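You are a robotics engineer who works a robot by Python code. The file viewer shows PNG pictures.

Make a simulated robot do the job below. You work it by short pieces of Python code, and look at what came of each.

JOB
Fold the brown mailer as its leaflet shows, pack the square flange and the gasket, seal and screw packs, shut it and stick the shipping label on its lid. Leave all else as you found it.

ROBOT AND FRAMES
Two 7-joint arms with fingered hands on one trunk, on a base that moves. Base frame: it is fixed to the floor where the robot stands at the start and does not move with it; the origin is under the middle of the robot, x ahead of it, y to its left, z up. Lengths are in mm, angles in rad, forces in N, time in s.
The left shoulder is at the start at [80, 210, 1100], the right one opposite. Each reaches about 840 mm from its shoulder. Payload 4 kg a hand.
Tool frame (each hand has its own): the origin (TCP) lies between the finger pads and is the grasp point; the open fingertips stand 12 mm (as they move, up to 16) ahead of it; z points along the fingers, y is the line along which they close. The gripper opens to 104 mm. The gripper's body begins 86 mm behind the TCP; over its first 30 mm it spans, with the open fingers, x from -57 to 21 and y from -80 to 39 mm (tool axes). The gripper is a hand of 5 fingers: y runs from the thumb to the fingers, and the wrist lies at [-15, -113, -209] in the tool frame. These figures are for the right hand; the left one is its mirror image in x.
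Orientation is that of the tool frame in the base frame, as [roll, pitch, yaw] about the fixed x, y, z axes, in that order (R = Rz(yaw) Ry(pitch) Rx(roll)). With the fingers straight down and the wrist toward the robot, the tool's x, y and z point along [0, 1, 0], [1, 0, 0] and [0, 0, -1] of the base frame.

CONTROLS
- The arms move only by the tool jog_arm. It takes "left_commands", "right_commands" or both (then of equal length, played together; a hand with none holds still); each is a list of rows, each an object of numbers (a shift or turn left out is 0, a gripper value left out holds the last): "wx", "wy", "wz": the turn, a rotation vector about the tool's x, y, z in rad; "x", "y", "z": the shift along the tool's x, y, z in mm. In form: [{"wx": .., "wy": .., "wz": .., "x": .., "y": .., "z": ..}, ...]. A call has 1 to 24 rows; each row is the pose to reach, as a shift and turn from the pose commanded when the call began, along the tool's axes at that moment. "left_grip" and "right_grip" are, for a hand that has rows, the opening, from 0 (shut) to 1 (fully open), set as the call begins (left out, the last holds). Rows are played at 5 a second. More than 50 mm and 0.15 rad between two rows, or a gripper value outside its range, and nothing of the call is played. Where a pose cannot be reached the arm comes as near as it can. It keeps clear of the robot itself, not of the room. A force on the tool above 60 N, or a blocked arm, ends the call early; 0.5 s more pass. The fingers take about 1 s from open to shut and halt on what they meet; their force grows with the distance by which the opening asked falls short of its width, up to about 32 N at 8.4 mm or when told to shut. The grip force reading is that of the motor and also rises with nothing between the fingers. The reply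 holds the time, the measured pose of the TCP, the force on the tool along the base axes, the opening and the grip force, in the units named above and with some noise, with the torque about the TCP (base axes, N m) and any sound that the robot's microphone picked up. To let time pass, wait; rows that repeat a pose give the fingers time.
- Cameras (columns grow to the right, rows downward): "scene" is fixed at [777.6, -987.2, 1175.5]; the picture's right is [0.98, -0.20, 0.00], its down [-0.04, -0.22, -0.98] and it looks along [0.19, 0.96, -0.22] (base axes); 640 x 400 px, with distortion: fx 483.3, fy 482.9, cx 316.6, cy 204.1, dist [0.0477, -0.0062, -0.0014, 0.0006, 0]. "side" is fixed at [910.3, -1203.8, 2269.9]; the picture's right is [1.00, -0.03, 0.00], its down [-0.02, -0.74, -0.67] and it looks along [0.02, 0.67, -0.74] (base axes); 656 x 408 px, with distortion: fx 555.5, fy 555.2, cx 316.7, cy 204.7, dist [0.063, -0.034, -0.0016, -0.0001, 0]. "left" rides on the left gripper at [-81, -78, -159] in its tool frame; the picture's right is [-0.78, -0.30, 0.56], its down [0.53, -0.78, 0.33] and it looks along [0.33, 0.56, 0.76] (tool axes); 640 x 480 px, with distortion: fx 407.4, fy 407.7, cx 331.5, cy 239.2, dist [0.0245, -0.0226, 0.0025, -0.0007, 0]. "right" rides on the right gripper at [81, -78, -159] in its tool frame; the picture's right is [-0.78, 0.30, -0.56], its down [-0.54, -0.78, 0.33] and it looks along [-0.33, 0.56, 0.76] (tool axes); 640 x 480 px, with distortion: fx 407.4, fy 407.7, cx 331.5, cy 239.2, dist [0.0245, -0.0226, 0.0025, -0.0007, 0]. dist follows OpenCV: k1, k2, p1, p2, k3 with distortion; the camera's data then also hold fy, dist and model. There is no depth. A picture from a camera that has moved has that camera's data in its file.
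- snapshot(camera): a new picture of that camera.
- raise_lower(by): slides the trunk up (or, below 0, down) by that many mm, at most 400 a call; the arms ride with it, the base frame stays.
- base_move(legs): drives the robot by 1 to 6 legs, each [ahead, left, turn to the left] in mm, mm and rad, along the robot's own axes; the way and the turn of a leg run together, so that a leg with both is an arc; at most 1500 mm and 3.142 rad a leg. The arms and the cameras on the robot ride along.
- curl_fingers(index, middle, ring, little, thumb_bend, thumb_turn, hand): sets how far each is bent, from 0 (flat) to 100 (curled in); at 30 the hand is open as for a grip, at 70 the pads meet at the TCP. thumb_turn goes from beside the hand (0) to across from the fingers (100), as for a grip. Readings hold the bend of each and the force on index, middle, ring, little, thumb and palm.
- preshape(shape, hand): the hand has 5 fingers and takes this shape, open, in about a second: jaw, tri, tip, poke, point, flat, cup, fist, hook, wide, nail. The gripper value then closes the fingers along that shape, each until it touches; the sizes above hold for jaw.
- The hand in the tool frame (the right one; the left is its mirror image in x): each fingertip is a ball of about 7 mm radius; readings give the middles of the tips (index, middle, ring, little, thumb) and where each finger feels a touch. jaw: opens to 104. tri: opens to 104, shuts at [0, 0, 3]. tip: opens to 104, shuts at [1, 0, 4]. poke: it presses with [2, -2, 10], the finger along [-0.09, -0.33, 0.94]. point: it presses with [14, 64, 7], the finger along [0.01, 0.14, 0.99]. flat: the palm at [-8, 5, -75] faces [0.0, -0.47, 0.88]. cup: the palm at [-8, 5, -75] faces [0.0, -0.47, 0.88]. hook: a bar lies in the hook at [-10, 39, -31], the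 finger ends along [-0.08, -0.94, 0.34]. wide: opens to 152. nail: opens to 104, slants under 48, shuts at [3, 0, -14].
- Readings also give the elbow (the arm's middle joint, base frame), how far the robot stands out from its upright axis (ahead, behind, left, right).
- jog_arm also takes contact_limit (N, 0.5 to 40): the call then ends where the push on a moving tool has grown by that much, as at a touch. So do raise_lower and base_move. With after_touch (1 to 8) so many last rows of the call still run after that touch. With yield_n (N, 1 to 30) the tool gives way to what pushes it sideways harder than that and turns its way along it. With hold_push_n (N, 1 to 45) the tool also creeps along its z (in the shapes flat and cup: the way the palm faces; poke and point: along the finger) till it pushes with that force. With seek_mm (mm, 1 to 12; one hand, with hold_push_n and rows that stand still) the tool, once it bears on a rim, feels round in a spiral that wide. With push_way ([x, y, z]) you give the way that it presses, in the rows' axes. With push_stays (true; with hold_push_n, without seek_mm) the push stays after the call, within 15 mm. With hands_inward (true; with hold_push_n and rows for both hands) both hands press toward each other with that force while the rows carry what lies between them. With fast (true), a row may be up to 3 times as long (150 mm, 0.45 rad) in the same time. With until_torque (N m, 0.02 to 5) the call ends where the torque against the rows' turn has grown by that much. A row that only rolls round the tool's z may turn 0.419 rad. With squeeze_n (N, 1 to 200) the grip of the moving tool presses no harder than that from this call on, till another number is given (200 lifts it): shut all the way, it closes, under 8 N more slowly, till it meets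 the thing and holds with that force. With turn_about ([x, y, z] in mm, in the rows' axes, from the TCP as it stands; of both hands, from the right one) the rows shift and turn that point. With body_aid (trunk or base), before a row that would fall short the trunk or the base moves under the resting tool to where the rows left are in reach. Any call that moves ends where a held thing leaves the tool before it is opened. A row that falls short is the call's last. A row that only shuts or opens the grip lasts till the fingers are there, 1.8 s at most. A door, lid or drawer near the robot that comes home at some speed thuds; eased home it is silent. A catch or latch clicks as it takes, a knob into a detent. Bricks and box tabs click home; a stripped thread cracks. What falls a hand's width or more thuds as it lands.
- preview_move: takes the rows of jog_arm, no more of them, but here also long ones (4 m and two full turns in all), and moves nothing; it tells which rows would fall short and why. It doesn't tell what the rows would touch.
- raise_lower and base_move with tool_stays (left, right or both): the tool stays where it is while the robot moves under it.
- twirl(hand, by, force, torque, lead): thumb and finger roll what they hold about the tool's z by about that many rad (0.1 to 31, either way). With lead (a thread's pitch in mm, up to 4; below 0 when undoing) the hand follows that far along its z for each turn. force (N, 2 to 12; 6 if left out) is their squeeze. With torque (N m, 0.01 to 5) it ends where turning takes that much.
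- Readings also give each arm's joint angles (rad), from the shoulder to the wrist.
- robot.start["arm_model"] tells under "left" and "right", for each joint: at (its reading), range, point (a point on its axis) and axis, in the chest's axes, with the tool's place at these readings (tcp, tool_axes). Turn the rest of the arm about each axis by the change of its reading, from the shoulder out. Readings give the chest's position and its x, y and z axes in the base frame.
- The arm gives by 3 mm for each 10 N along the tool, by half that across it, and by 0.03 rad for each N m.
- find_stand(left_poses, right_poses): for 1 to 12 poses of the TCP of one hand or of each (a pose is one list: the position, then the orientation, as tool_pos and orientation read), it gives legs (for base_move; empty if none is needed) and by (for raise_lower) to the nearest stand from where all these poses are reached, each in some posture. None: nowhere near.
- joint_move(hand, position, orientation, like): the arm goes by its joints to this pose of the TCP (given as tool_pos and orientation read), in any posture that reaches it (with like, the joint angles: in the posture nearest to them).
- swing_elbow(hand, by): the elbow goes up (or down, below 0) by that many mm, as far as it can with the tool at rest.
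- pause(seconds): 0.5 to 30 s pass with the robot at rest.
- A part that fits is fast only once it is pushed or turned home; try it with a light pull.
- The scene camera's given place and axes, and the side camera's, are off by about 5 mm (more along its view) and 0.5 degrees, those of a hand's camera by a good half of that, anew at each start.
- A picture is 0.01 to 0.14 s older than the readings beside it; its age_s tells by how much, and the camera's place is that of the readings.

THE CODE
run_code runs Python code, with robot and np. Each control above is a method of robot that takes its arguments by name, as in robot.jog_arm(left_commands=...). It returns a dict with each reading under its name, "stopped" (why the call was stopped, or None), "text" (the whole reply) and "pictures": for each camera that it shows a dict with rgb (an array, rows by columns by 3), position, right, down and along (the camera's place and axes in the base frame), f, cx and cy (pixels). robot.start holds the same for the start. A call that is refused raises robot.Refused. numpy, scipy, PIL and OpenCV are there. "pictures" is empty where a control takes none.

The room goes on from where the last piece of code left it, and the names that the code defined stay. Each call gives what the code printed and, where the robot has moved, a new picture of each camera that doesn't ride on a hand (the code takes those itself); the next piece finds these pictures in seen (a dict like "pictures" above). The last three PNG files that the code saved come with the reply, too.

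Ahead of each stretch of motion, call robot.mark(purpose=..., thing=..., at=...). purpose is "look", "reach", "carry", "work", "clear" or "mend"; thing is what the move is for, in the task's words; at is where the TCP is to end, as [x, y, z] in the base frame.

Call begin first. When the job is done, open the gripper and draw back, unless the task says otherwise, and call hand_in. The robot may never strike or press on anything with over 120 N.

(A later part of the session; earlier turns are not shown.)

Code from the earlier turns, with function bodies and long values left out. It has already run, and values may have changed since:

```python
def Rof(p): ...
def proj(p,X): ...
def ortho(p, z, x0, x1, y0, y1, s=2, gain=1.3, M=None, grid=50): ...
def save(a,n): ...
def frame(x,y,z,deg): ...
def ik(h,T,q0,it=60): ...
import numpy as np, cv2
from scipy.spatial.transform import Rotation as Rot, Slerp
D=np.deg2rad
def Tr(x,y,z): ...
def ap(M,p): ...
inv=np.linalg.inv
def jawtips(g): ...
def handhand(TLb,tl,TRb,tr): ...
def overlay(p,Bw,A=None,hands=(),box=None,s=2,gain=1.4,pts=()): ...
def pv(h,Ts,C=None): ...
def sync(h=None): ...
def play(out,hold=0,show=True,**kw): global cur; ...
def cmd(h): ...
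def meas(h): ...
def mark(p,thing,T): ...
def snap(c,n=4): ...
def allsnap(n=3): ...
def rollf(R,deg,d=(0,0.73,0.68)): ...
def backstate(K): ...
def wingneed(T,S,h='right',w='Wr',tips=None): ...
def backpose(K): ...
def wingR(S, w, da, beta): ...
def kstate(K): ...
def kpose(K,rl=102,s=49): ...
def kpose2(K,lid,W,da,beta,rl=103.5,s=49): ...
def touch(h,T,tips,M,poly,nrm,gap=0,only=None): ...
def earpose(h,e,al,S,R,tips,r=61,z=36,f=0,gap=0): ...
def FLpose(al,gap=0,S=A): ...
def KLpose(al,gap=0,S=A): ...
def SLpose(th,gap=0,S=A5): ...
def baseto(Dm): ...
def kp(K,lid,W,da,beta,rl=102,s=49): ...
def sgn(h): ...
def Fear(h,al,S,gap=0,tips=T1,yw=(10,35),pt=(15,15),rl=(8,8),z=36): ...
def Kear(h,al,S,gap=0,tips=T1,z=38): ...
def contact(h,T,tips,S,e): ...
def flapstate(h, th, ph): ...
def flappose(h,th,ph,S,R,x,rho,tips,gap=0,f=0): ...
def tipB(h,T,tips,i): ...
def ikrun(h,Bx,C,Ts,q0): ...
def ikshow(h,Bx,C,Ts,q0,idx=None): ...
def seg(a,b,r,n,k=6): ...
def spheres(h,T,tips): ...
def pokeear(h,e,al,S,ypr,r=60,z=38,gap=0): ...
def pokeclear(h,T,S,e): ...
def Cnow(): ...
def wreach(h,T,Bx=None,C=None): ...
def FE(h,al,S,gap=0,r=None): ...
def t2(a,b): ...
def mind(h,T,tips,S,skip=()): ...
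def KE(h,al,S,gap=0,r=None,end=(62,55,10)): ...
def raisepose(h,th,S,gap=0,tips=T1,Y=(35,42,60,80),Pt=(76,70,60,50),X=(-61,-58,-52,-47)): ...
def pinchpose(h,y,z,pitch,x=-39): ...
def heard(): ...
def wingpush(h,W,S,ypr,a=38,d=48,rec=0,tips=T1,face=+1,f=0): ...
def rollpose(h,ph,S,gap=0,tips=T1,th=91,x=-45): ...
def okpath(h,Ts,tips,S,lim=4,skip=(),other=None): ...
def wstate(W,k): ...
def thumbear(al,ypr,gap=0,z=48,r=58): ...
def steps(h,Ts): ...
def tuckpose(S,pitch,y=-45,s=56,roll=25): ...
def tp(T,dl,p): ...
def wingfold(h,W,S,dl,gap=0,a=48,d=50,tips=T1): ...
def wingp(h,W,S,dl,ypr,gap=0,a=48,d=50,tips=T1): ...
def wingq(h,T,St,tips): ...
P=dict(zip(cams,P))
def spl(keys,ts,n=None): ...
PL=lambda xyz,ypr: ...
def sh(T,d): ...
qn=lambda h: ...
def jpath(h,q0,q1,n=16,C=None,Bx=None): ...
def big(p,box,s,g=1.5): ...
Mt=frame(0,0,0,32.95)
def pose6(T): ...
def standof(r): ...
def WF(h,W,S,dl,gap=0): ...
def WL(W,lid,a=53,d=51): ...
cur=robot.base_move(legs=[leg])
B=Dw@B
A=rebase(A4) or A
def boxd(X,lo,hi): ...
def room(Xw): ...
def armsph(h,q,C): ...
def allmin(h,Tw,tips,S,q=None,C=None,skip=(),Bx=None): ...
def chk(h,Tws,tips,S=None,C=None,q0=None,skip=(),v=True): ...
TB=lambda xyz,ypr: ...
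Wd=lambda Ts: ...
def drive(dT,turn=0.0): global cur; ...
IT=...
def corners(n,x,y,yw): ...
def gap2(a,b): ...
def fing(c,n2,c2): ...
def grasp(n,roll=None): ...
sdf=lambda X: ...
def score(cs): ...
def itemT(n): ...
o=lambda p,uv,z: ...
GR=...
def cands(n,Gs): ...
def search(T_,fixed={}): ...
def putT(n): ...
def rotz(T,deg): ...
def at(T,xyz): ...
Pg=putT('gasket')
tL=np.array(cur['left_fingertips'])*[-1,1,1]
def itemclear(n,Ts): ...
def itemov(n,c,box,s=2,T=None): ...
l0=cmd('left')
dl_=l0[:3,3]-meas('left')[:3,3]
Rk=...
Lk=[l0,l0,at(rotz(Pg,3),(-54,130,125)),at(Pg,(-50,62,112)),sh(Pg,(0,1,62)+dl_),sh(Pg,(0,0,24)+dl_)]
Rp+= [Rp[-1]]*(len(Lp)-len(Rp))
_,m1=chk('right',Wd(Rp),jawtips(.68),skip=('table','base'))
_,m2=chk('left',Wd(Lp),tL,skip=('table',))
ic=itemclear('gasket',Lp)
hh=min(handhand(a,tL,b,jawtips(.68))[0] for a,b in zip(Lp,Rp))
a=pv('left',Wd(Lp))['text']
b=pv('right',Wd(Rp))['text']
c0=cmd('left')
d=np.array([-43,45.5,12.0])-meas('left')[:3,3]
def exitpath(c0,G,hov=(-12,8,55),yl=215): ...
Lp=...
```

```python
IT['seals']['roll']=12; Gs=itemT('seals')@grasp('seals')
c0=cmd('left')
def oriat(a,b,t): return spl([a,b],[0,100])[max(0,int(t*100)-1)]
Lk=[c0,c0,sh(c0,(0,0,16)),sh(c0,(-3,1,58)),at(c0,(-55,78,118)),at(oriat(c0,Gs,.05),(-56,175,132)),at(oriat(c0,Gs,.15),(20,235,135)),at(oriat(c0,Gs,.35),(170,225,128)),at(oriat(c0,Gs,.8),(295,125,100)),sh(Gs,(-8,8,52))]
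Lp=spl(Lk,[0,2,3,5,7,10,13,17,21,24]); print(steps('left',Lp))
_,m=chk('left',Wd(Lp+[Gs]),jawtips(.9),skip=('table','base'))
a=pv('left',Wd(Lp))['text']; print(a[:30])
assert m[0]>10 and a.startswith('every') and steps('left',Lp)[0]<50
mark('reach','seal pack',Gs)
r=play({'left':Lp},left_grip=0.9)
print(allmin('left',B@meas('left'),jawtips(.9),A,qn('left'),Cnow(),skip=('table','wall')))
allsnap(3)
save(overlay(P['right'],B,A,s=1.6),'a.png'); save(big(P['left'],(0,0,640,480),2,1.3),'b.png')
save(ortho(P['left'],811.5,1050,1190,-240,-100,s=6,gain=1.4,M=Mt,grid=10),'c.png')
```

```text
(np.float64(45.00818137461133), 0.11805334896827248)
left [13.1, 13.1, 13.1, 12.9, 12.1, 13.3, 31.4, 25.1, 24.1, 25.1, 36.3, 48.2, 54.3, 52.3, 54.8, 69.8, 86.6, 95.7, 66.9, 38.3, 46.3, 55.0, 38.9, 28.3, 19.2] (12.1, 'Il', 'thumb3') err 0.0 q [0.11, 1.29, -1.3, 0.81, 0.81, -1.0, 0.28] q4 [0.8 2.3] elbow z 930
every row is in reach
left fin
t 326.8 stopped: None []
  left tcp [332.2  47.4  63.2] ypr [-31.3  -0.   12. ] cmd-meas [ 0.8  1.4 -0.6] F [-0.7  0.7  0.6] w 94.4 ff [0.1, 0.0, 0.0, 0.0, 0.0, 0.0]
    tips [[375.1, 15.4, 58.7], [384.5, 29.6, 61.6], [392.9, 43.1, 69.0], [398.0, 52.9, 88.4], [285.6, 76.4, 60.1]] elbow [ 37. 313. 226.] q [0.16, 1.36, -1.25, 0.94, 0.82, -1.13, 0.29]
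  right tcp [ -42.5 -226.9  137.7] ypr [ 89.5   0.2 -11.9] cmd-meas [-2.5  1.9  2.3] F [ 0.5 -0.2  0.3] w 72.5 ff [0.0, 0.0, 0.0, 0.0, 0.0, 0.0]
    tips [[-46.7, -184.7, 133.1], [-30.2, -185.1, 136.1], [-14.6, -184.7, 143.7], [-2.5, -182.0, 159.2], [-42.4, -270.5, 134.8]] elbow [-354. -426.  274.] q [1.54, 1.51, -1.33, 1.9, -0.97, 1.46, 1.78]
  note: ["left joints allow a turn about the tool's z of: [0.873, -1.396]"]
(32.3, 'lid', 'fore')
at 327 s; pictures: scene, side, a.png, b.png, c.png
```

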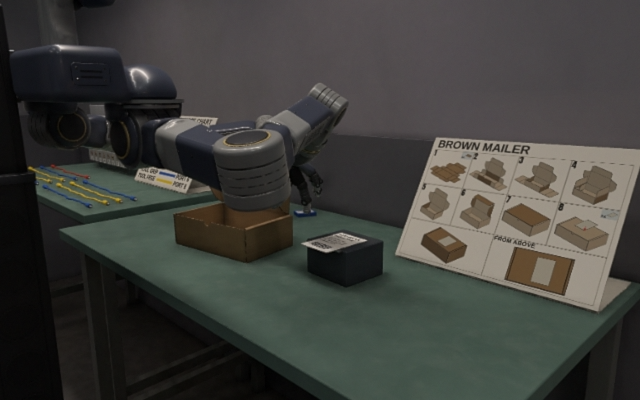

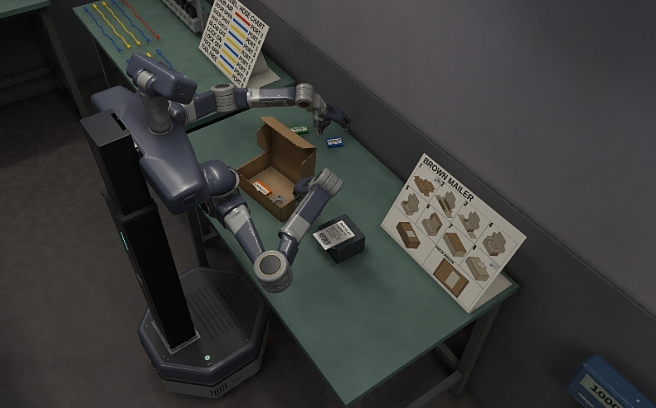

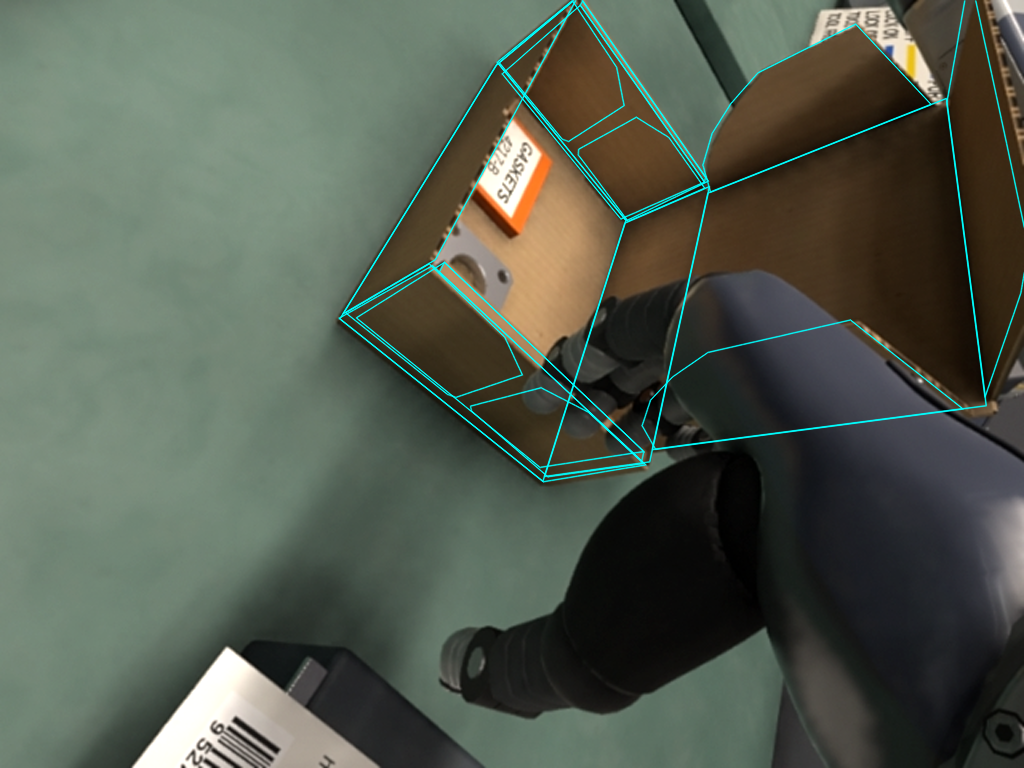

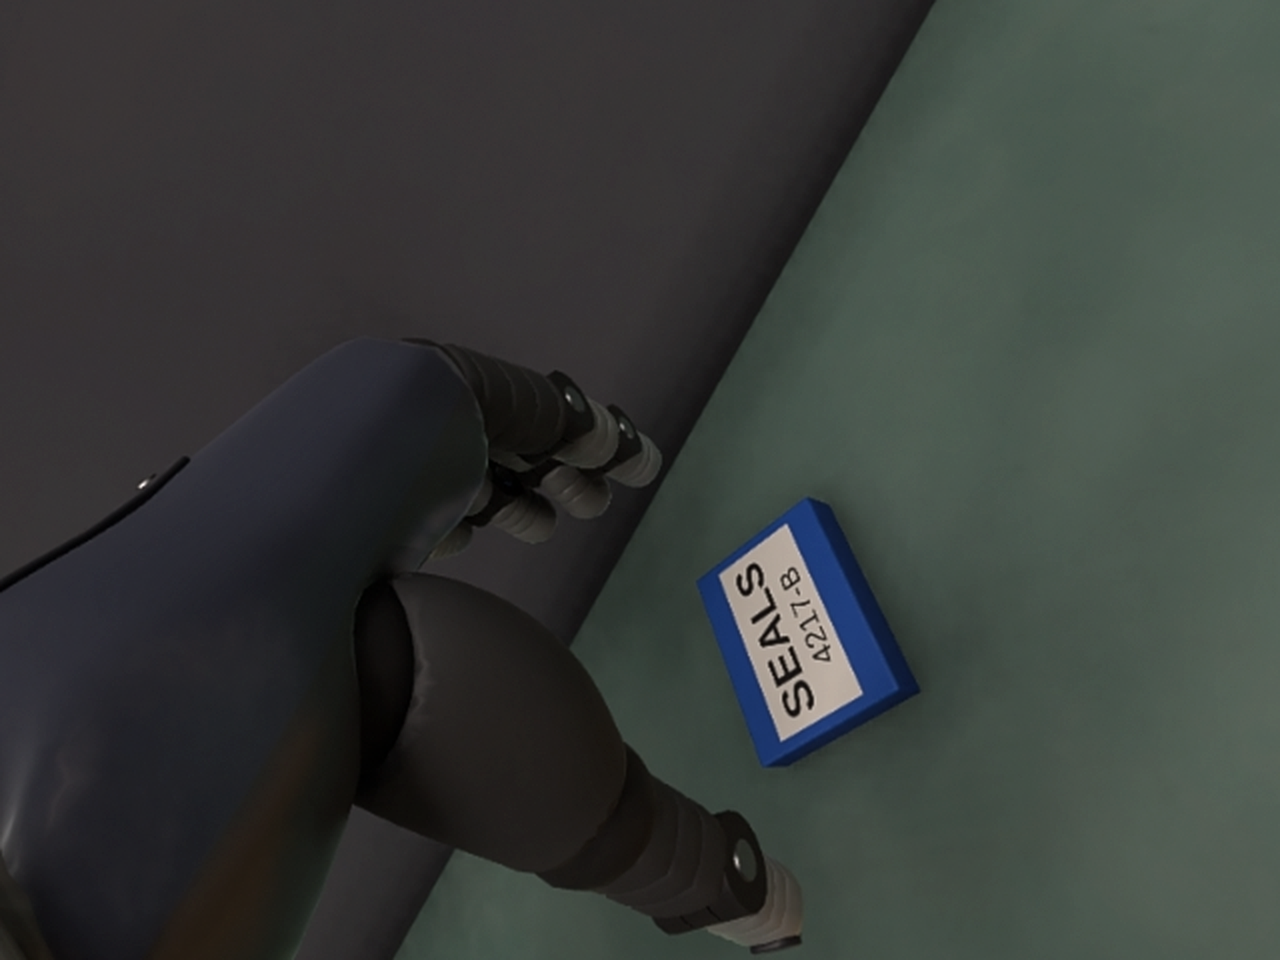

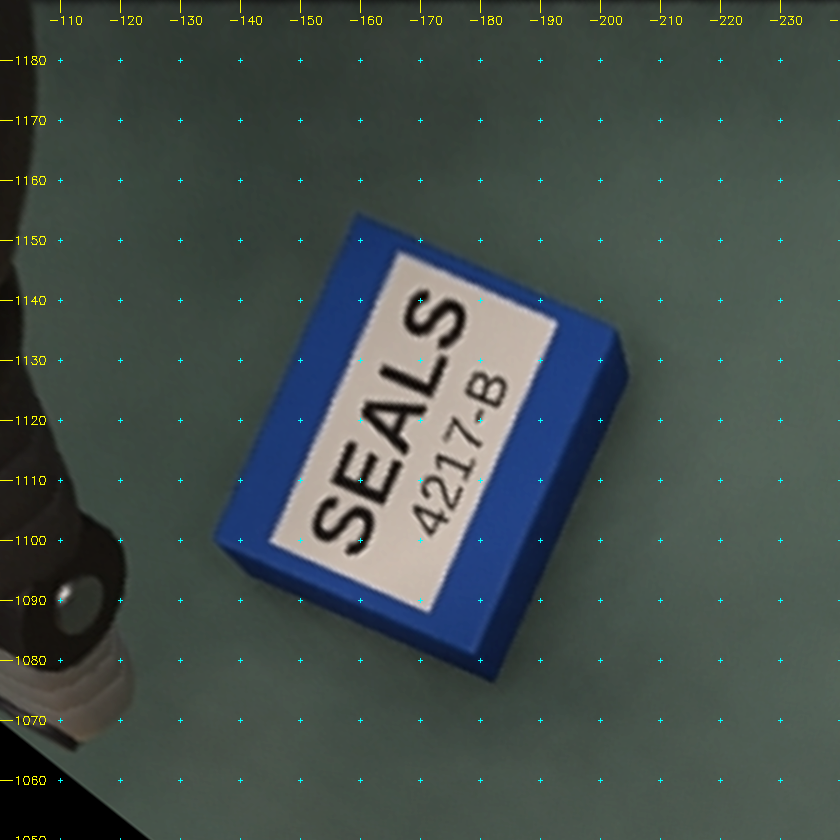

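```python
import cv2
def labelpos(c,n,z=None):
    d=IT[n]; u0,v0=d['c']; z=800.5+d['H'] if z is None else z
    us,vs=np.meshgrid(np.arange(-70,70.1,.5)+u0,np.arange(-70,70.1,.5)+v0,indexing='ij')
    uv=np.array(proj(P[c],ap(Mt,np.c_[us.ravel(),vs.ravel(),np.full(us.size,z)]))).astype(np.float32)
    im=cv2.remap(P[c]['rgb'],uv[:,0].reshape(us.shape),uv[:,1].reshape(us.shape),cv2.INTER_LINEAR).astype(float)
    R_,G_,B_=im[...,0],im[...,1],im[...,2]
    m={'seals':(B_>1.5*R_)&(B_>40),'screws':(G_>1.7*R_)&(G_>1.4*B_)&(G_>35)}[n]
    m=cv2.morphologyEx(m.astype(np.uint8),cv2.MORPH_OPEN,np.ones((3,3)))>0
    if m.sum()<200: return None
    (a,b),(w,h_),ang=cv2.minAreaRect(np.c_[us[m],vs[m]].astype(np.float32)); return np.round([a,b,w,h_,ang],1)
def pick(n,g):
    global r
    sync('left'); G_=itemT(n)@grasp(n); G_=sh(G_,(0,0,1.0)); c0=cmd('left')
    Lp=spl([c0,sh(G_,(0,0,20)),sh(G_,(0,0,6)),G_],[0,2,3,4])
    _,m=chk('left',Wd(Lp),jawtips(g),skip=('table',)); assert m[0]>12
    r=play({'left':Lp},left_grip=g)
    print(np.round(ap(inv(itemT(n))@meas('left'),np.array(cur['left_fingertips'])),1).tolist())
    P['left']=snap('left',2); lp=labelpos('left',n); print(lp)
    return lp is not None and np.hypot(*(lp[:2]-IT[n]['c']))<9
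IT['seals'].update(c=(1117.8,-169.1),yaw=-23.8,L=59,H=11.5)
ok=pick('seals',0.8)
tz=ap(inv(itemT('seals'))@meas('left'),np.array(cur['left_fingertips']))[:,2].min()
if ok:
    dz=float(np.clip(8.6-tz,-2.5,1)); print('dz',dz)
    r=play({'left':[sh(cmd('left'),(0,0,dz))]*3},left_grip=0,squeeze_n=12)
    P['left']=snap('left',2)
save(big(P['left'],(200,160,520,480),3,1.5),'a.png'); save(ortho(P['left'],812,1050,1190,-240,-100,s=6,gain=1.4,M=Mt,grid=10),'b.png')
save(ortho(P['right'],11,-90,90,-130,130,s=4,gain=1.6,M=B,grid=10),'c.png')
```

```text
left [24.6, 21.4, 21.4, 21.4] (21.4, 'wall', 'little2') err 0.0 q [0.12, 1.28, -1.27, 0.81, 0.81, -0.99, 0.24] q4 [0.8 0.9] elbow z 1009
t 327.9 stopped: None []
  left tcp [341.9  42.1   9.9] ypr [-32.3   0.2  12.1] cmd-meas [0.5 0.3 1.7] F [-0.6  1.   4.1] w 84.7 ff [3.7, 0.0, 0.1, 0.0, 0.0, 0.0]
    tips [[379.7, 12.5, 4.5], [388.7, 26.8, 8.8], [398.5, 39.7, 16.5], [404.3, 48.6, 34.1], [299.8, 69.2, 7.2]] elbow [ 27. 306. 202.] q [0.12, 1.27, -1.26, 0.84, 0.78, -1.0, 0.26]
  right tcp [ -43.  -226.7  138. ] ypr [ 89.5   0.2 -11.9] cmd-meas [-2.   1.7  2. ] F [0.2 0.2 0. ] w 72.5 ff [0.1, 0.1, 0.0, 0.0, 0.0, 0.0]
    tips [[-47.2, -184.5, 133.4], [-30.7, -184.9, 136.4], [-15.1, -184.6, 144.0], [-3.0, -181.8, 159.5], [-42.9, -270.3, 135.1]] elbow [-356. -428.  272.] q [1.54, 1.51, -1.33, 1.9, -0.97, 1.46, 1.78]
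  note: ["left joints allow a turn about the tool's z of: [0.873, -1.222]"]
[[47.6, -8.2, 6.0], [47.6, 8.6, 10.3], [48.9, 24.8, 18.0], [49.0, 35.4, 35.6], [-50.2, -3.1, 8.7]]
[1115.5 -170.8   53.3   62.4   67.5]
dz 1.0
t 329.0 stopped: None []
  left tcp [341.5  41.5  11.2] ypr [-32.3   0.2  12.1] cmd-meas [0.8 0.9 1.4] F [ 1.5 -0.8  3.5] w 60.2 ff [3.4, 0.5, 0.0, 0.1, 0.5, 0.1]
    tips [[373.5, 15.1, 6.7], [377.3, 32.4, 10.0], [385.5, 45.1, 17.2], [385.4, 61.1, 32.5], [309.1, 63.3, 8.2]] elbow [ 27. 306. 202.] q [0.12, 1.28, -1.26, 0.83, 0.78, -1.0, 0.26]
  right tcp [ -42.6 -226.9  137.8] ypr [ 89.5   0.2 -11.9] cmd-meas [-2.4  1.9  2.2] F [-0.4  0.1  0.1] w 72.5 ff [0.0, 0.0, 0.0, 0.0, 0.0, 0.0]
    tips [[-46.9, -184.7, 133.2], [-30.3, -185.1, 136.2], [-14.8, -184.7, 143.8], [-2.7, -182.0, 159.3], [-42.5, -270.5, 134.9]] elbow [-356. -428.  272.] q [1.54, 1.51, -1.33, 1.9, -0.97, 1.46, 1.78]
  note: ["left joints allow a turn about the tool's z of: [0.873, -1.222]"]
at 329 s; pictures: scene, side, a.png, b.png, c.png
```

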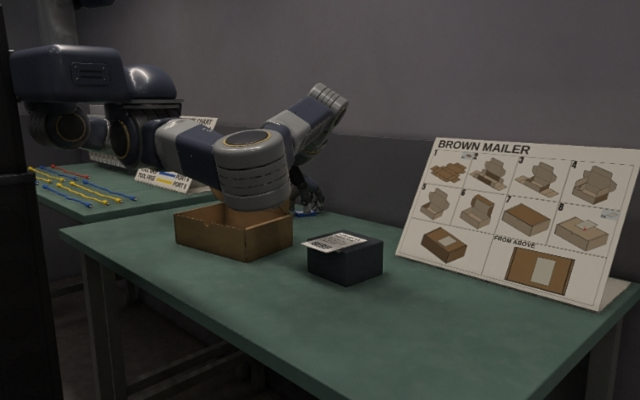

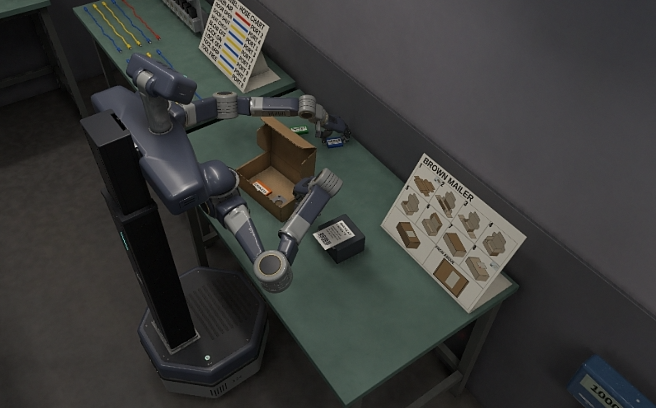

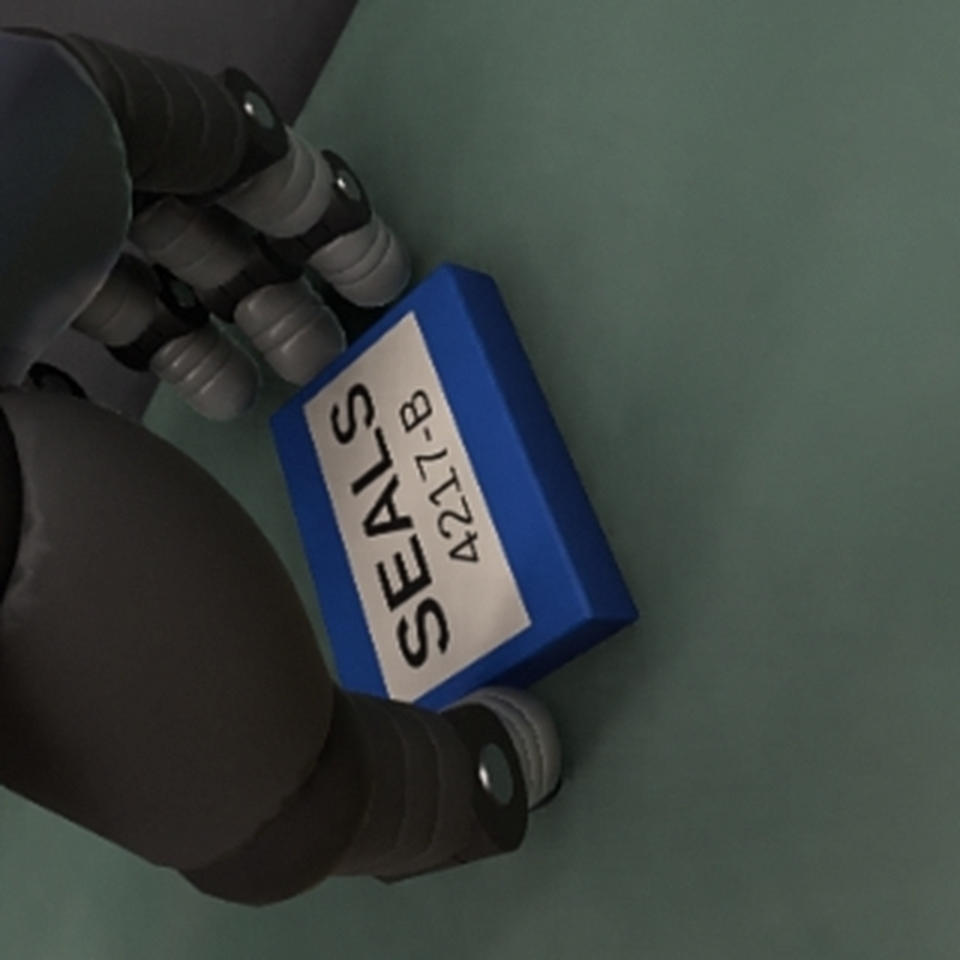

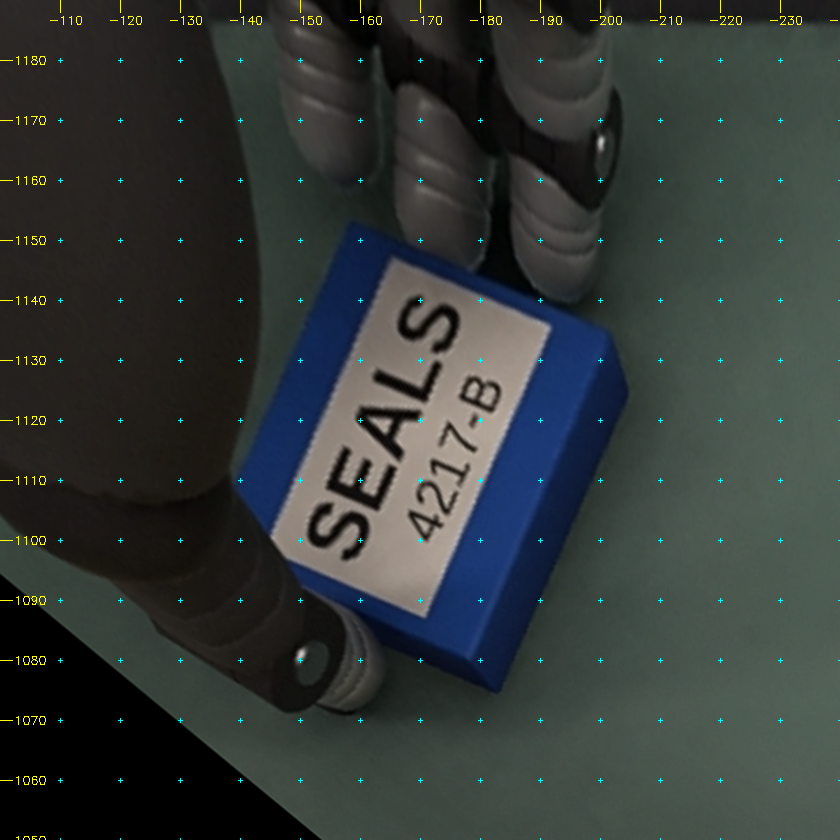

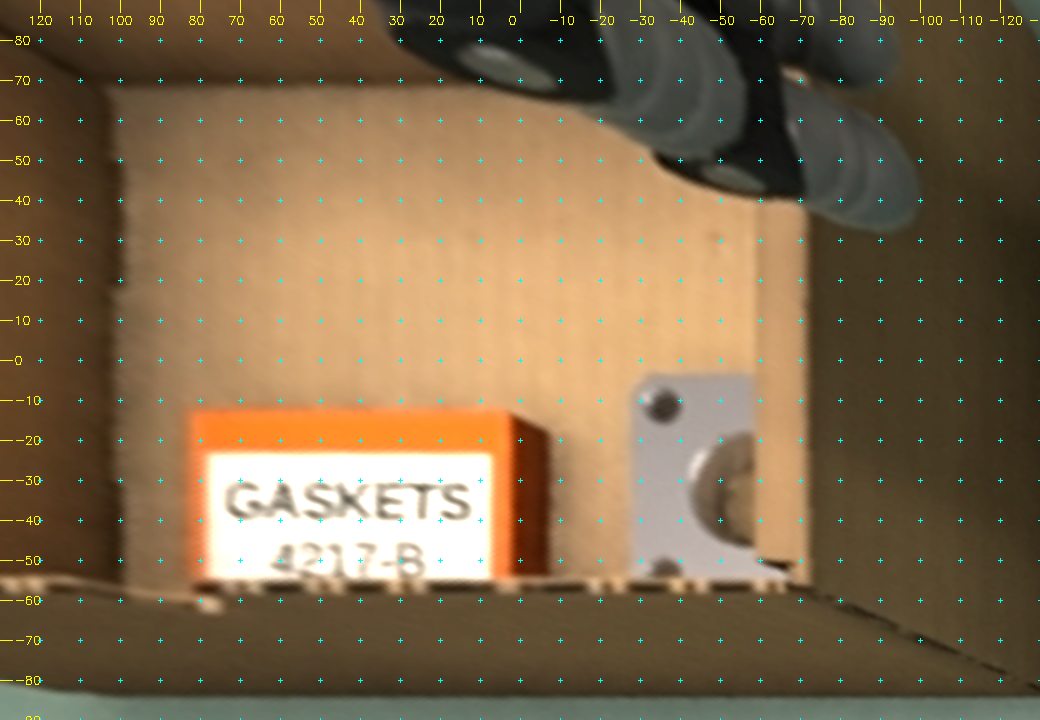

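```python
r=play({'left':[sh(cmd('left'),(0,0,2.0))]*3},left_grip=0,squeeze_n=14)
P['left']=snap('left',2); print(labelpos('left','seals'))
save(ortho(P['left'],812,1050,1190,-240,-100,s=6,gain=1.4,M=Mt,grid=10),'b.png')
```

```text
t 330.1 stopped: None []
  left tcp [342.1  43.1  12.8] ypr [-32.2  -0.   12.1] cmd-meas [ 0.2 -0.7  1.8] F [-0.5 -0.1 -0.3] w 53.3 ff [5.8, 2.5, 0.1, 0.1, 8.1, 0.1]
    tips [[368.7, 20.2, 7.9], [378.0, 35.5, 11.2], [380.6, 50.9, 18.6], [388.0, 61.4, 33.4], [312.6, 62.1, 9.8]] elbow [ 27. 307. 204.] q [0.12, 1.28, -1.25, 0.83, 0.79, -1.01, 0.25]
  right tcp [ -42.5 -226.8  137.8] ypr [ 89.5   0.2 -11.9] cmd-meas [-2.5  1.8  2.2] F [-0.1 -0.   0.4] w 72.5 ff [0.1, 0.1, 0.0, 0.0, 0.0, 0.1]
    tips [[-46.8, -184.7, 133.2], [-30.3, -185.0, 136.2], [-14.7, -184.7, 143.8], [-2.6, -181.9, 159.3], [-42.4, -270.4, 134.9]] elbow [-356. -428.  272.] q [1.54, 1.51, -1.33, 1.9, -0.97, 1.46, 1.78]
  note: ["left joints allow a turn about the tool's z of: [0.873, -1.222]"]
[1115.4 -169.6   53.7   60.8   67.8]
at 330 s; pictures: scene, side, b.png
```

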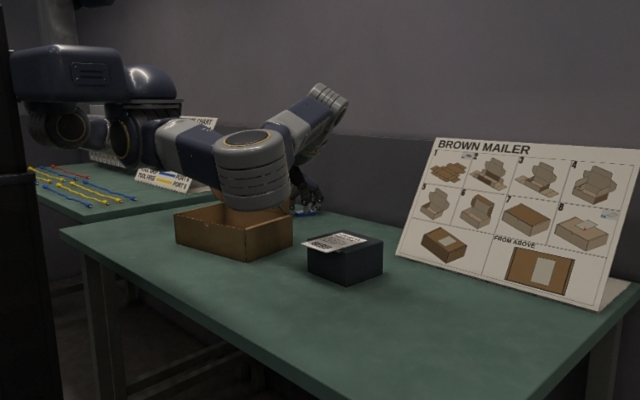

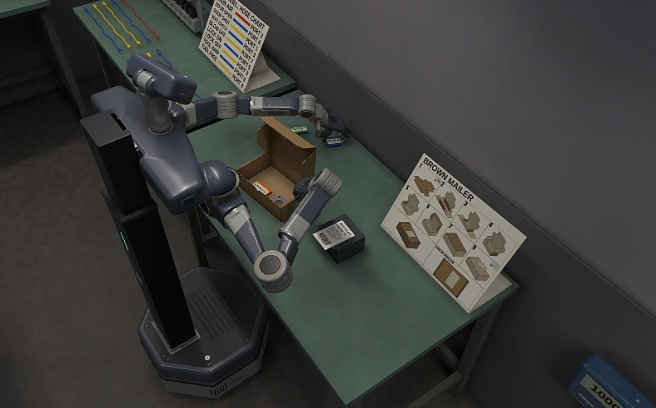

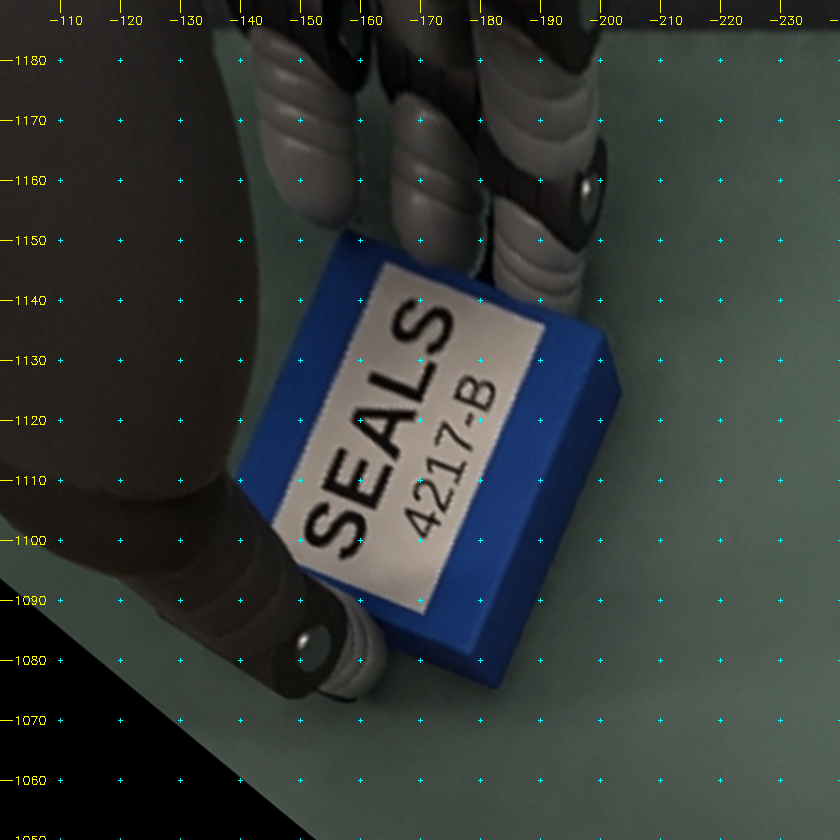

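```python
GR['seals']=inv(inv(B)@Mt@frame(1116.7,-167.3,801.2,-22.7))@meas('left'); print(np.round(GR['seals'][:3,3],1))
sync('left')
def tiltput(n,x,y,yw,extra):
    M=frame(x,y,1.5,yw); R_=np.eye(4); R_[:3,:3]=Rot.from_euler('x',extra,degrees=True).as_matrix()
    return M@Tr(0,0,IT[n]['W']/2*abs(np.sin(D(extra)))*0.3)@R_@GR[n]
Ps=tiltput('seals',27,-38,-90,7); print(np.round(Ps[:3,3],1),np.round(Ps[:3,2],2))
Ps0=tiltput('seals',27,-38,-90,0)
tL=np.array(cur['left_fingertips'])*[-1,1,1]; c0=cmd('left')
Lk=[c0,sh(c0,(-3,3,22)),at(oriat(c0,Ps0,.15),(300,115,95)),at(oriat(c0,Ps0,.65),(170,222,128)),at(oriat(c0,Ps0,.85),(25,225,135)),at(oriat(c0,Ps0,.95),(-42,150,130)),at(Ps0,(-30,35,115)),at(oriat(Ps0,Ps,.8),(5,-28,72)),sh(Ps,(-2,0,24))]
Lp=spl(Lk,[0,1,4,9,13,16,19,22,24]); print(steps('left',Lp))
_,m=chk('left',Wd(Lp),tL,skip=('table',)); ic=itemclear('seals',Lp); print(ic)
print(allmin('left',B@Ps,jawtips(.7),A,skip=('table','base')), min(handhand(T,tL,meas('right'),jawtips(.68))[0] for T in Lp))
a=pv('left',Wd(Lp))['text']; print(a[:300])
```

```text
[ 1.1 -3.7 13.1]
[ 21.7 -39.1  14.9] [ 0.3 -0.  -0.9]
(np.float64(43.140348778683624), 0.10247709396877278)
left [30.3, 43.0, 61.3, 45.6, 27.2, 36.9, 73.1, 87.8, 80.2, 64.4, 51.4, 48.8, 50.3, 41.3, 29.2, 14.4, 22.9, 36.3, 36.5, 30.8, 25.4, 16.4, 7.1, 4.8] (4.8, 'tuck', 'wristh') err 0.0 q [0.35, 1.14, -1.49, 1.92, 0.86, -1.14, -0.03] q4 [0.9 2.4] elbow z 957
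[55, 65, 83, 103, 125, 151, 144, 126, 105, 84, 76, 80, 83, 75, 51, 38, 37, 36, 41, 44, 56, 48, 39, 31]
(12.4, 'Wl', 'wrist') 90.0
every row is in reach
left fingertips at the last pose, as now bent (base frame): [[861.0, 159.0, 835.0], [873.0, 170.0, 840.0], [881.0, 183.0, 850.0], [889.0, 190.0, 866.0], [819.0, 216.0, 838.0]]
at 330 s; pictures: scene, side
```

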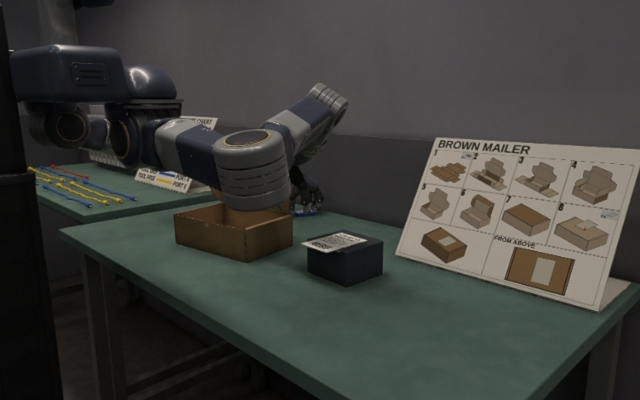

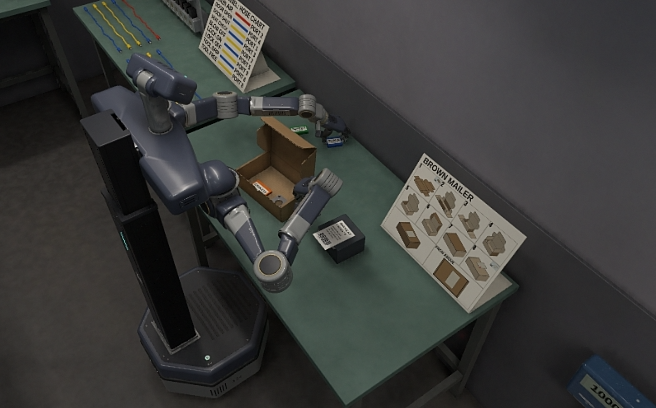

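```python
GR['screws']=grasp('screws',12); GR['screws'][2,3]+=1.5
q_in,_=chk('left',Wd(Lp[:20]),tL,v=False)
FL=(-32,-57,90,0,corners('flange',-32,-57,90)); GA=(-40,43,-90,0,corners('gasket',-40,43,-90))
def evalput(n,x,y,yw,ex,others):
    T=tiltput(n,x,y,yw,ex); g=jawtips((IT[n]['L']+12)/104); q=q_in; m=[]
    for d in ((-25,5,55),(-4,0,24),(0,0,0)):
        q,e,a=ik('left',inv(Cnow())@B@sh(T,d),q); m.append(allmin('left',B@sh(T,d),g,A,q,Cnow(),skip=('table','base')))
    cs=corners(n,x,y,yw); Sp,Rr,N=spheres('left',T,g); k=Sp[:,2]-Rr<18; c=(x,y,yw,0,cs,Sp[k],Rr[k])
    return min(m),round(min(gap2(cs,o[4]) for _,o in others),1),round(min(fing(c,n2,o) for n2,o in others),1),round(103-abs(cs[:,1]).max())
oth=[('flange',FL),('gasket',GA)]
for x,y,yw,ex in ((27,-38,-90,12),(29,-42,-82,7),(29,-42,-82,11),(31,-45,-75,7),(31,-45,-75,10),(29,-50,-80,9)): print((x,y,yw,ex),evalput('seals',x,y,yw,ex,oth))
oth2=oth+[('seals',(29,-50,-80,0,corners('seals',29,-50,-80)))]
for x,y,yw,ex in ((14,45,-90,10),(17,45,-80,7),(17,45,-80,11),(20,48,-72,7),(20,48,-72,10),(23,50,-65,7),(18,42,-78,10)): print((x,y,yw,ex),evalput('screws',x,y,yw,ex,oth2))
```

```text
(27, -38, -90, 12) ((13.9, 'Ir', 'middle1'), np.float64(6.5), np.float64(9.1), 36)
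(29, -42, -82, 7) ((8.9, 'Ir', 'middle1'), np.float64(6.2), np.float64(18.4), 29)
(29, -42, -82, 11) ((8.4, 'Ir', 'middle1'), np.float64(6.2), np.float64(16.8), 29)
(31, -45, -75, 7) ((2.7, 'K', 'little3'), np.float64(4.9), np.float64(20.6), 23)
(31, -45, -75, 10) ((5.0, 'K', 'little3'), np.float64(4.9), np.float64(19.8), 23)
(29, -50, -80, 9) ((0.5, 'Ir', 'middle1'), np.float64(4.2), np.float64(18.5), 20)
(14, 45, -90, 10) ((14.0, 'Il', 'thumb3'), np.float64(6.0), np.float64(8.4), 24)
(17, 45, -80, 7) ((15.4, 'Il', 'thumb3'), np.float64(3.4), np.float64(10.3), 21)
(17, 45, -80, 11) ((15.5, 'Il', 'thumb3'), np.float64(3.4), np.float64(9.2), 21)
(20, 48, -72, 7) ((10.0, 'K', 'little3'), np.float64(2.5), np.float64(8.1), 16)
(20, 48, -72, 10) ((12.3, 'K', 'little3'), np.float64(2.5), np.float64(7.4), 16)
(23, 50, -65, 7) ((3.1, 'K', 'little3'), np.float64(2.6), np.float64(6.2), 14)
(18, 42, -78, 10) ((18.2, 'K', 'little3'), np.float64(3.4), np.float64(8.1), 23)
at 330 s; pictures: none, as the robot has not moved
```

```python
print(evalput('seals',28,-38,-86,11,oth), evalput('screws',17,48,-85,10,oth+[('seals',(28,-38,-86,0,corners('seals',28,-38,-86)))]))
Ps=tiltput('seals',28,-38,-86,11); Ps0=tiltput('seals',28,-38,-86,0)
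Lk=[c0,sh(c0,(-3,3,22)),at(oriat(c0,Ps0,.15),(302,118,95)),at(oriat(c0,Ps0,.7),(170,225,128)),at(oriat(c0,Ps0,.9),(20,228,135)),at(Ps0,(-50,150,130)),at(oriat(Ps0,Ps,.35),(-30,35,115)),at(oriat(Ps0,Ps,.9),(3,-28,72)),sh(Ps,(-2,0,24))]
Lp=spl(Lk,[0,1,4,9,13,16,19,22,24]); print(steps('left',Lp))
_,m=chk('left',Wd(Lp),tL,skip=('table',)); ic=itemclear('seals',Lp)
a=pv('left',Wd(Lp))['text']; assert m[0]>11 and min(ic)>15 and a.startswith('every') and steps('left',Lp)[0]<50
mark('carry','seal pack',Ps)
r=play({'left':Lp})
allsnap(3)
save(overlay(P['right'],B,A,s=1.6),'a.png'); save(overlay(P['left'],B,A,s=1.6),'b.png'); save(itemov('seals','left',(200,160,520,480),3),'c.png')
```

```text
((13.0, 'Ir', 'middle1'), np.float64(6.7), np.float64(13.0), 34) ((11.5, 'Il', 'thumb3'), np.float64(6.1), np.float64(2.9), 19)
(np.float64(43.45364500816525), 0.10504535465687506)
left [30.3, 42.7, 60.3, 48.0, 29.7, 39.8, 75.7, 87.6, 80.2, 66.8, 53.7, 52.1, 53.7, 45.7, 35.2, 21.4, 26.8, 36.4, 46.9, 45.8, 42.3, 35.5, 25.8, 16.9] (16.9, 'Tr', 'middle1') err 0.0 q [0.32, 1.16, -1.55, 1.96, 0.71, -1.17, 0.13] q4 [0.9 2.4] elbow z 956
t 335.4 stopped: None []
  left tcp [ 18.3 -39.2  41.9] ypr [-87.1  -0.1  23. ] cmd-meas [ 1.6 -0.4 -2.9] F [ 0.8 -0.2 -0.7] w 51.4 ff [8.1, 4.4, 2.0, 0.1, 14.4, 0.0]
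    tips [[15.7, -72.1, 36.4], [31.6, -72.0, 42.4], [45.6, -65.5, 53.1], [55.1, -66.5, 69.7], [17.4, -4.0, 39.1]] elbow [ 14. 357. 187.] q [0.31, 1.19, -1.54, 1.97, 0.73, -1.18, 0.15]
  right tcp [ -42.4 -226.8  137.9] ypr [ 89.5   0.2 -11.9] cmd-meas [-2.6  1.8  2.1] F [-0.7  0.5  0.3] w 72.5 ff [0.1, 0.0, 0.1, 0.1, 0.0, 0.1]
    tips [[-46.7, -184.6, 133.3], [-30.1, -185.0, 136.3], [-14.6, -184.7, 143.9], [-2.5, -181.9, 159.4], [-42.3, -270.4, 135.0]] elbow [-353. -426.  272.] q [1.54, 1.51, -1.33, 1.9, -0.97, 1.46, 1.79]
  note: ["left joints allow a turn about the tool's z of: [2.793, -1.396]"]
at 335 s; pictures: scene, side, a.png, b.png, c.png
```

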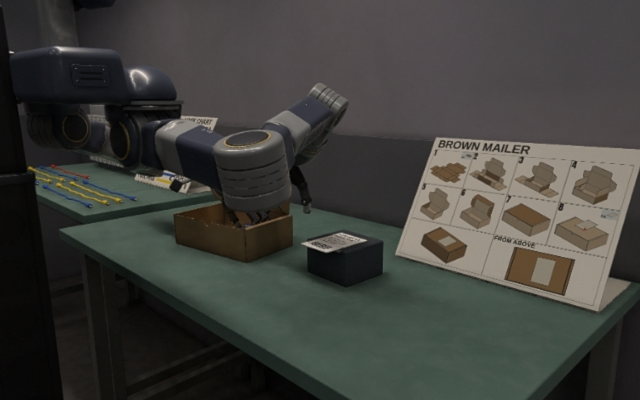

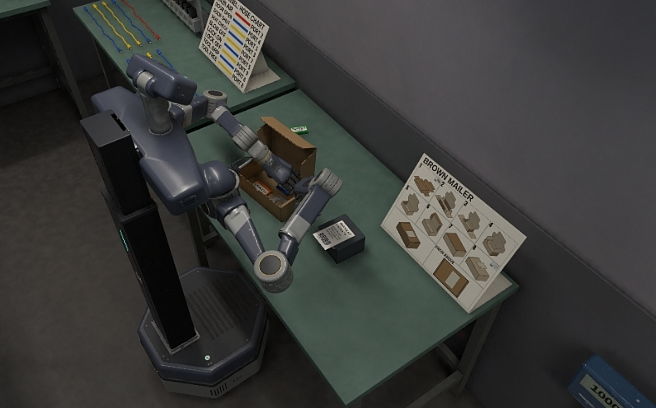

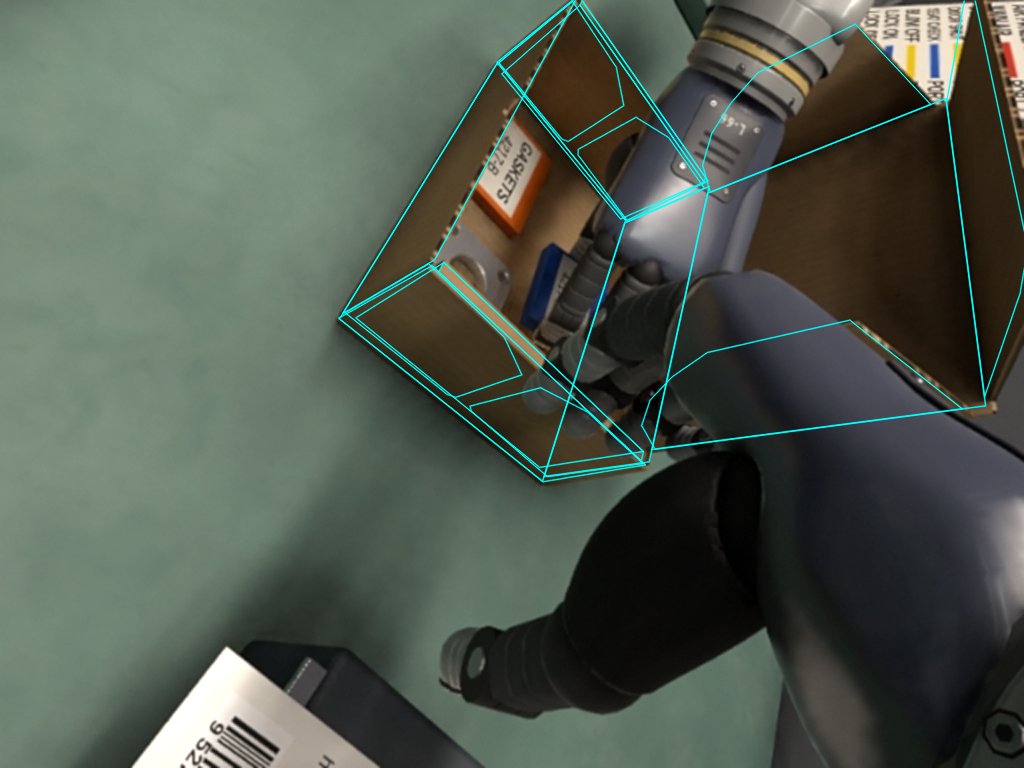

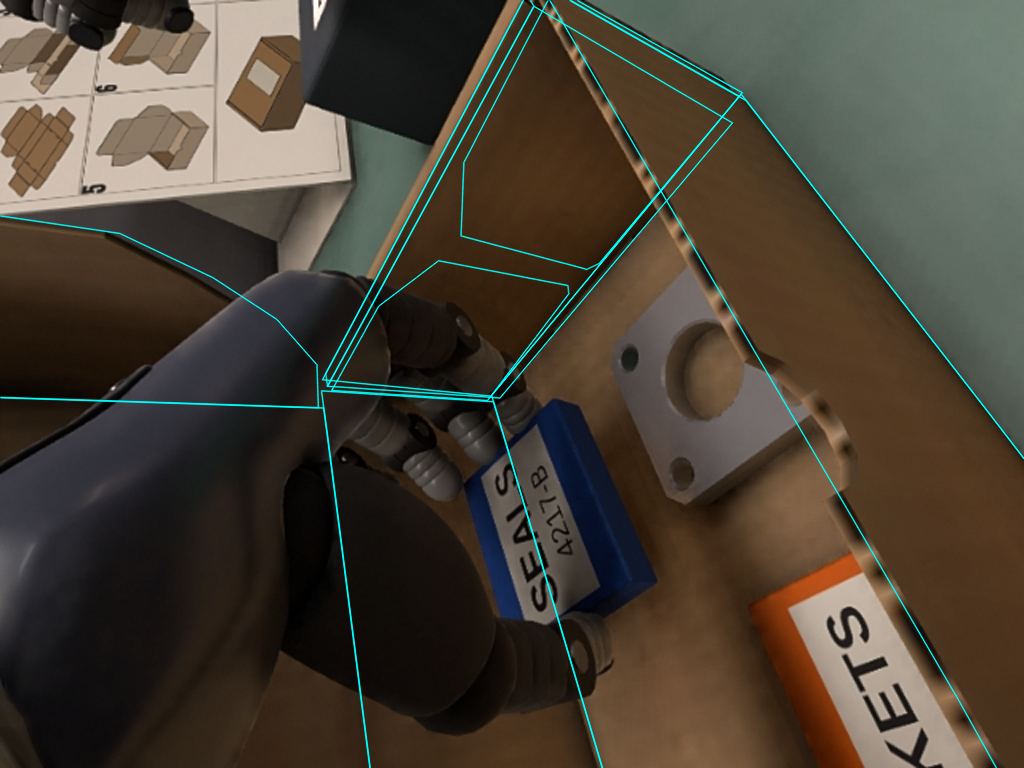

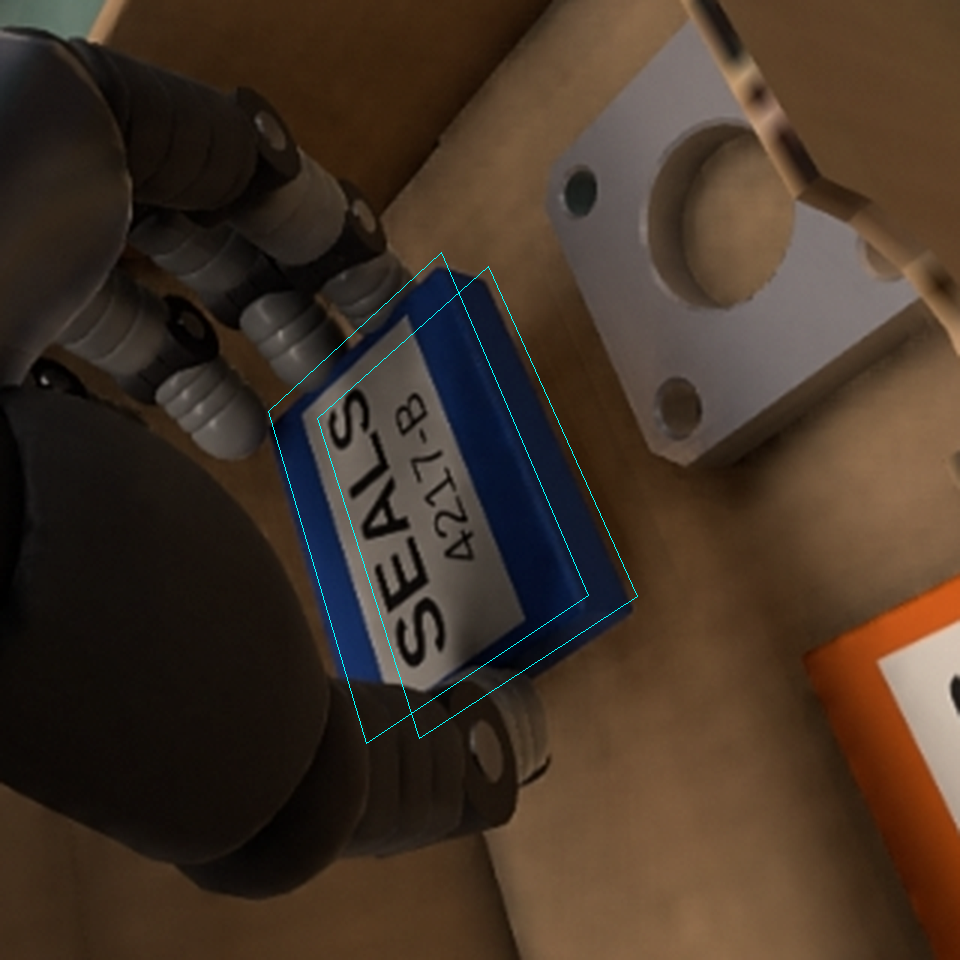

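```python
c0=cmd('left'); d=np.array([4,1,-24.5])
r=play({'left':[sh(c0,d*[.6,.6,.45]),sh(c0,d*[1,1,.78]),sh(c0,d*[1,1,.93]),sh(c0,d)]})
IT['screws']['roll']=12; Gc=itemT('screws')@grasp('screws'); c0=cmd('left')
Lk=[c0,c0,sh(c0,(-2,0,16)),at(c0,(3,-28,72)),at(oriat(c0,Gc,.03),(-32,35,118)),at(oriat(c0,Gc,.08),(-50,160,132)),at(oriat(c0,Gc,.2),(25,238,135)),at(oriat(c0,Gc,.5),(165,240,120)),sh(Gc,(-8,8,52))]
Lp=spl(Lk,[0,2,3,5,8,11,14,18,23]); print(steps('left',Lp))
_,m=chk('left',Wd(Lp+[Gc]),jawtips(.72),skip=('table','base'))
a=pv('left',Wd(Lp))['text']; assert m[0]>9 and a.startswith('every') and steps('left',Lp)[0]<50 and steps('left',Lp)[1]<.15
assert abs(meas('left')[2,3]-17)<5
mark('reach','screw pack',Gc)
r=play({'left':Lp},left_grip=0.72)
allsnap(3)
save(overlay(P['right'],B,A,s=1.6),'a.png')
save(ortho(P['left'],813.5,970,1110,-100,40,s=6,gain=1.4,M=Mt,grid=10),'c.png'); print(labelpos('left','screws'))
```

```text
t 336.4 stopped: None []
  left tcp [ 22.9 -38.9  16.4] ypr [-87.1  -0.1  23. ] cmd-meas [ 1.   0.4 -1.9] F [1.4 1.1 0.7] w 51.5 ff [8.9, 4.8, 0.0, 0.1, 14.0, 0.0]
    tips [[20.3, -71.9, 11.0], [36.5, -72.6, 17.9], [49.4, -62.2, 26.8], [59.6, -66.3, 44.2], [23.3, -2.8, 14.5]] elbow [  3. 364. 173.] q [0.34, 1.14, -1.6, 1.94, 0.67, -1.12, 0.14]
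  right tcp [ -42.5 -226.7  137.8] ypr [ 89.5   0.2 -11.9] cmd-meas [-2.5  1.7  2.2] F [ 0.3  0.5 -0.8] w 72.5 ff [0.0, 0.1, 0.0, 0.0, 0.0, 0.0]
    tips [[-46.7, -184.6, 133.2], [-30.2, -184.9, 136.2], [-14.6, -184.6, 143.8], [-2.5, -181.9, 159.3], [-42.4, -270.3, 134.9]] elbow [-353. -426.  272.] q [1.54, 1.51, -1.33, 1.9, -0.97, 1.46, 1.78]
  note: ["left joints allow a turn about the tool's z of: [2.443, -2.793]"]
(np.float64(47.61110268371632), 0.09839288896301027)
left [13.3, 13.3, 13.3, 20.9, 30.2, 45.2, 54.3, 48.0, 37.6, 33.8, 24.1, 37.2, 50.5, 59.4, 59.4, 64.0, 74.2, 77.2, 80.5, 78.4, 52.8, 36.9, 38.6, 46.4] (13.3, 'Ir', 'middle1') err 0.0 q [0.65, 1.15, -1.32, 1.35, 0.79, -1.1, 0.17] q4 [1.4 2.6] elbow z 964
Traceback (most recent call last):
  File "code182", line 7, in <module>
    a=pv('left',Wd(Lp))['text']; assert m[0]>9 and a.startswith('every') and steps('left',Lp)[0]<50 and steps('left',Lp)[1]<.15
                                        ^^^^^^^^^^^^^^^^^^^^^^^^^^^^^^^^^^^^^^^^^^^^^^^^^^^^^^^^^^^^^^^^^^^^^^^^^^^^^^^^^^^^^^^
AssertionError
at 336 s; pictures: scene, side
```

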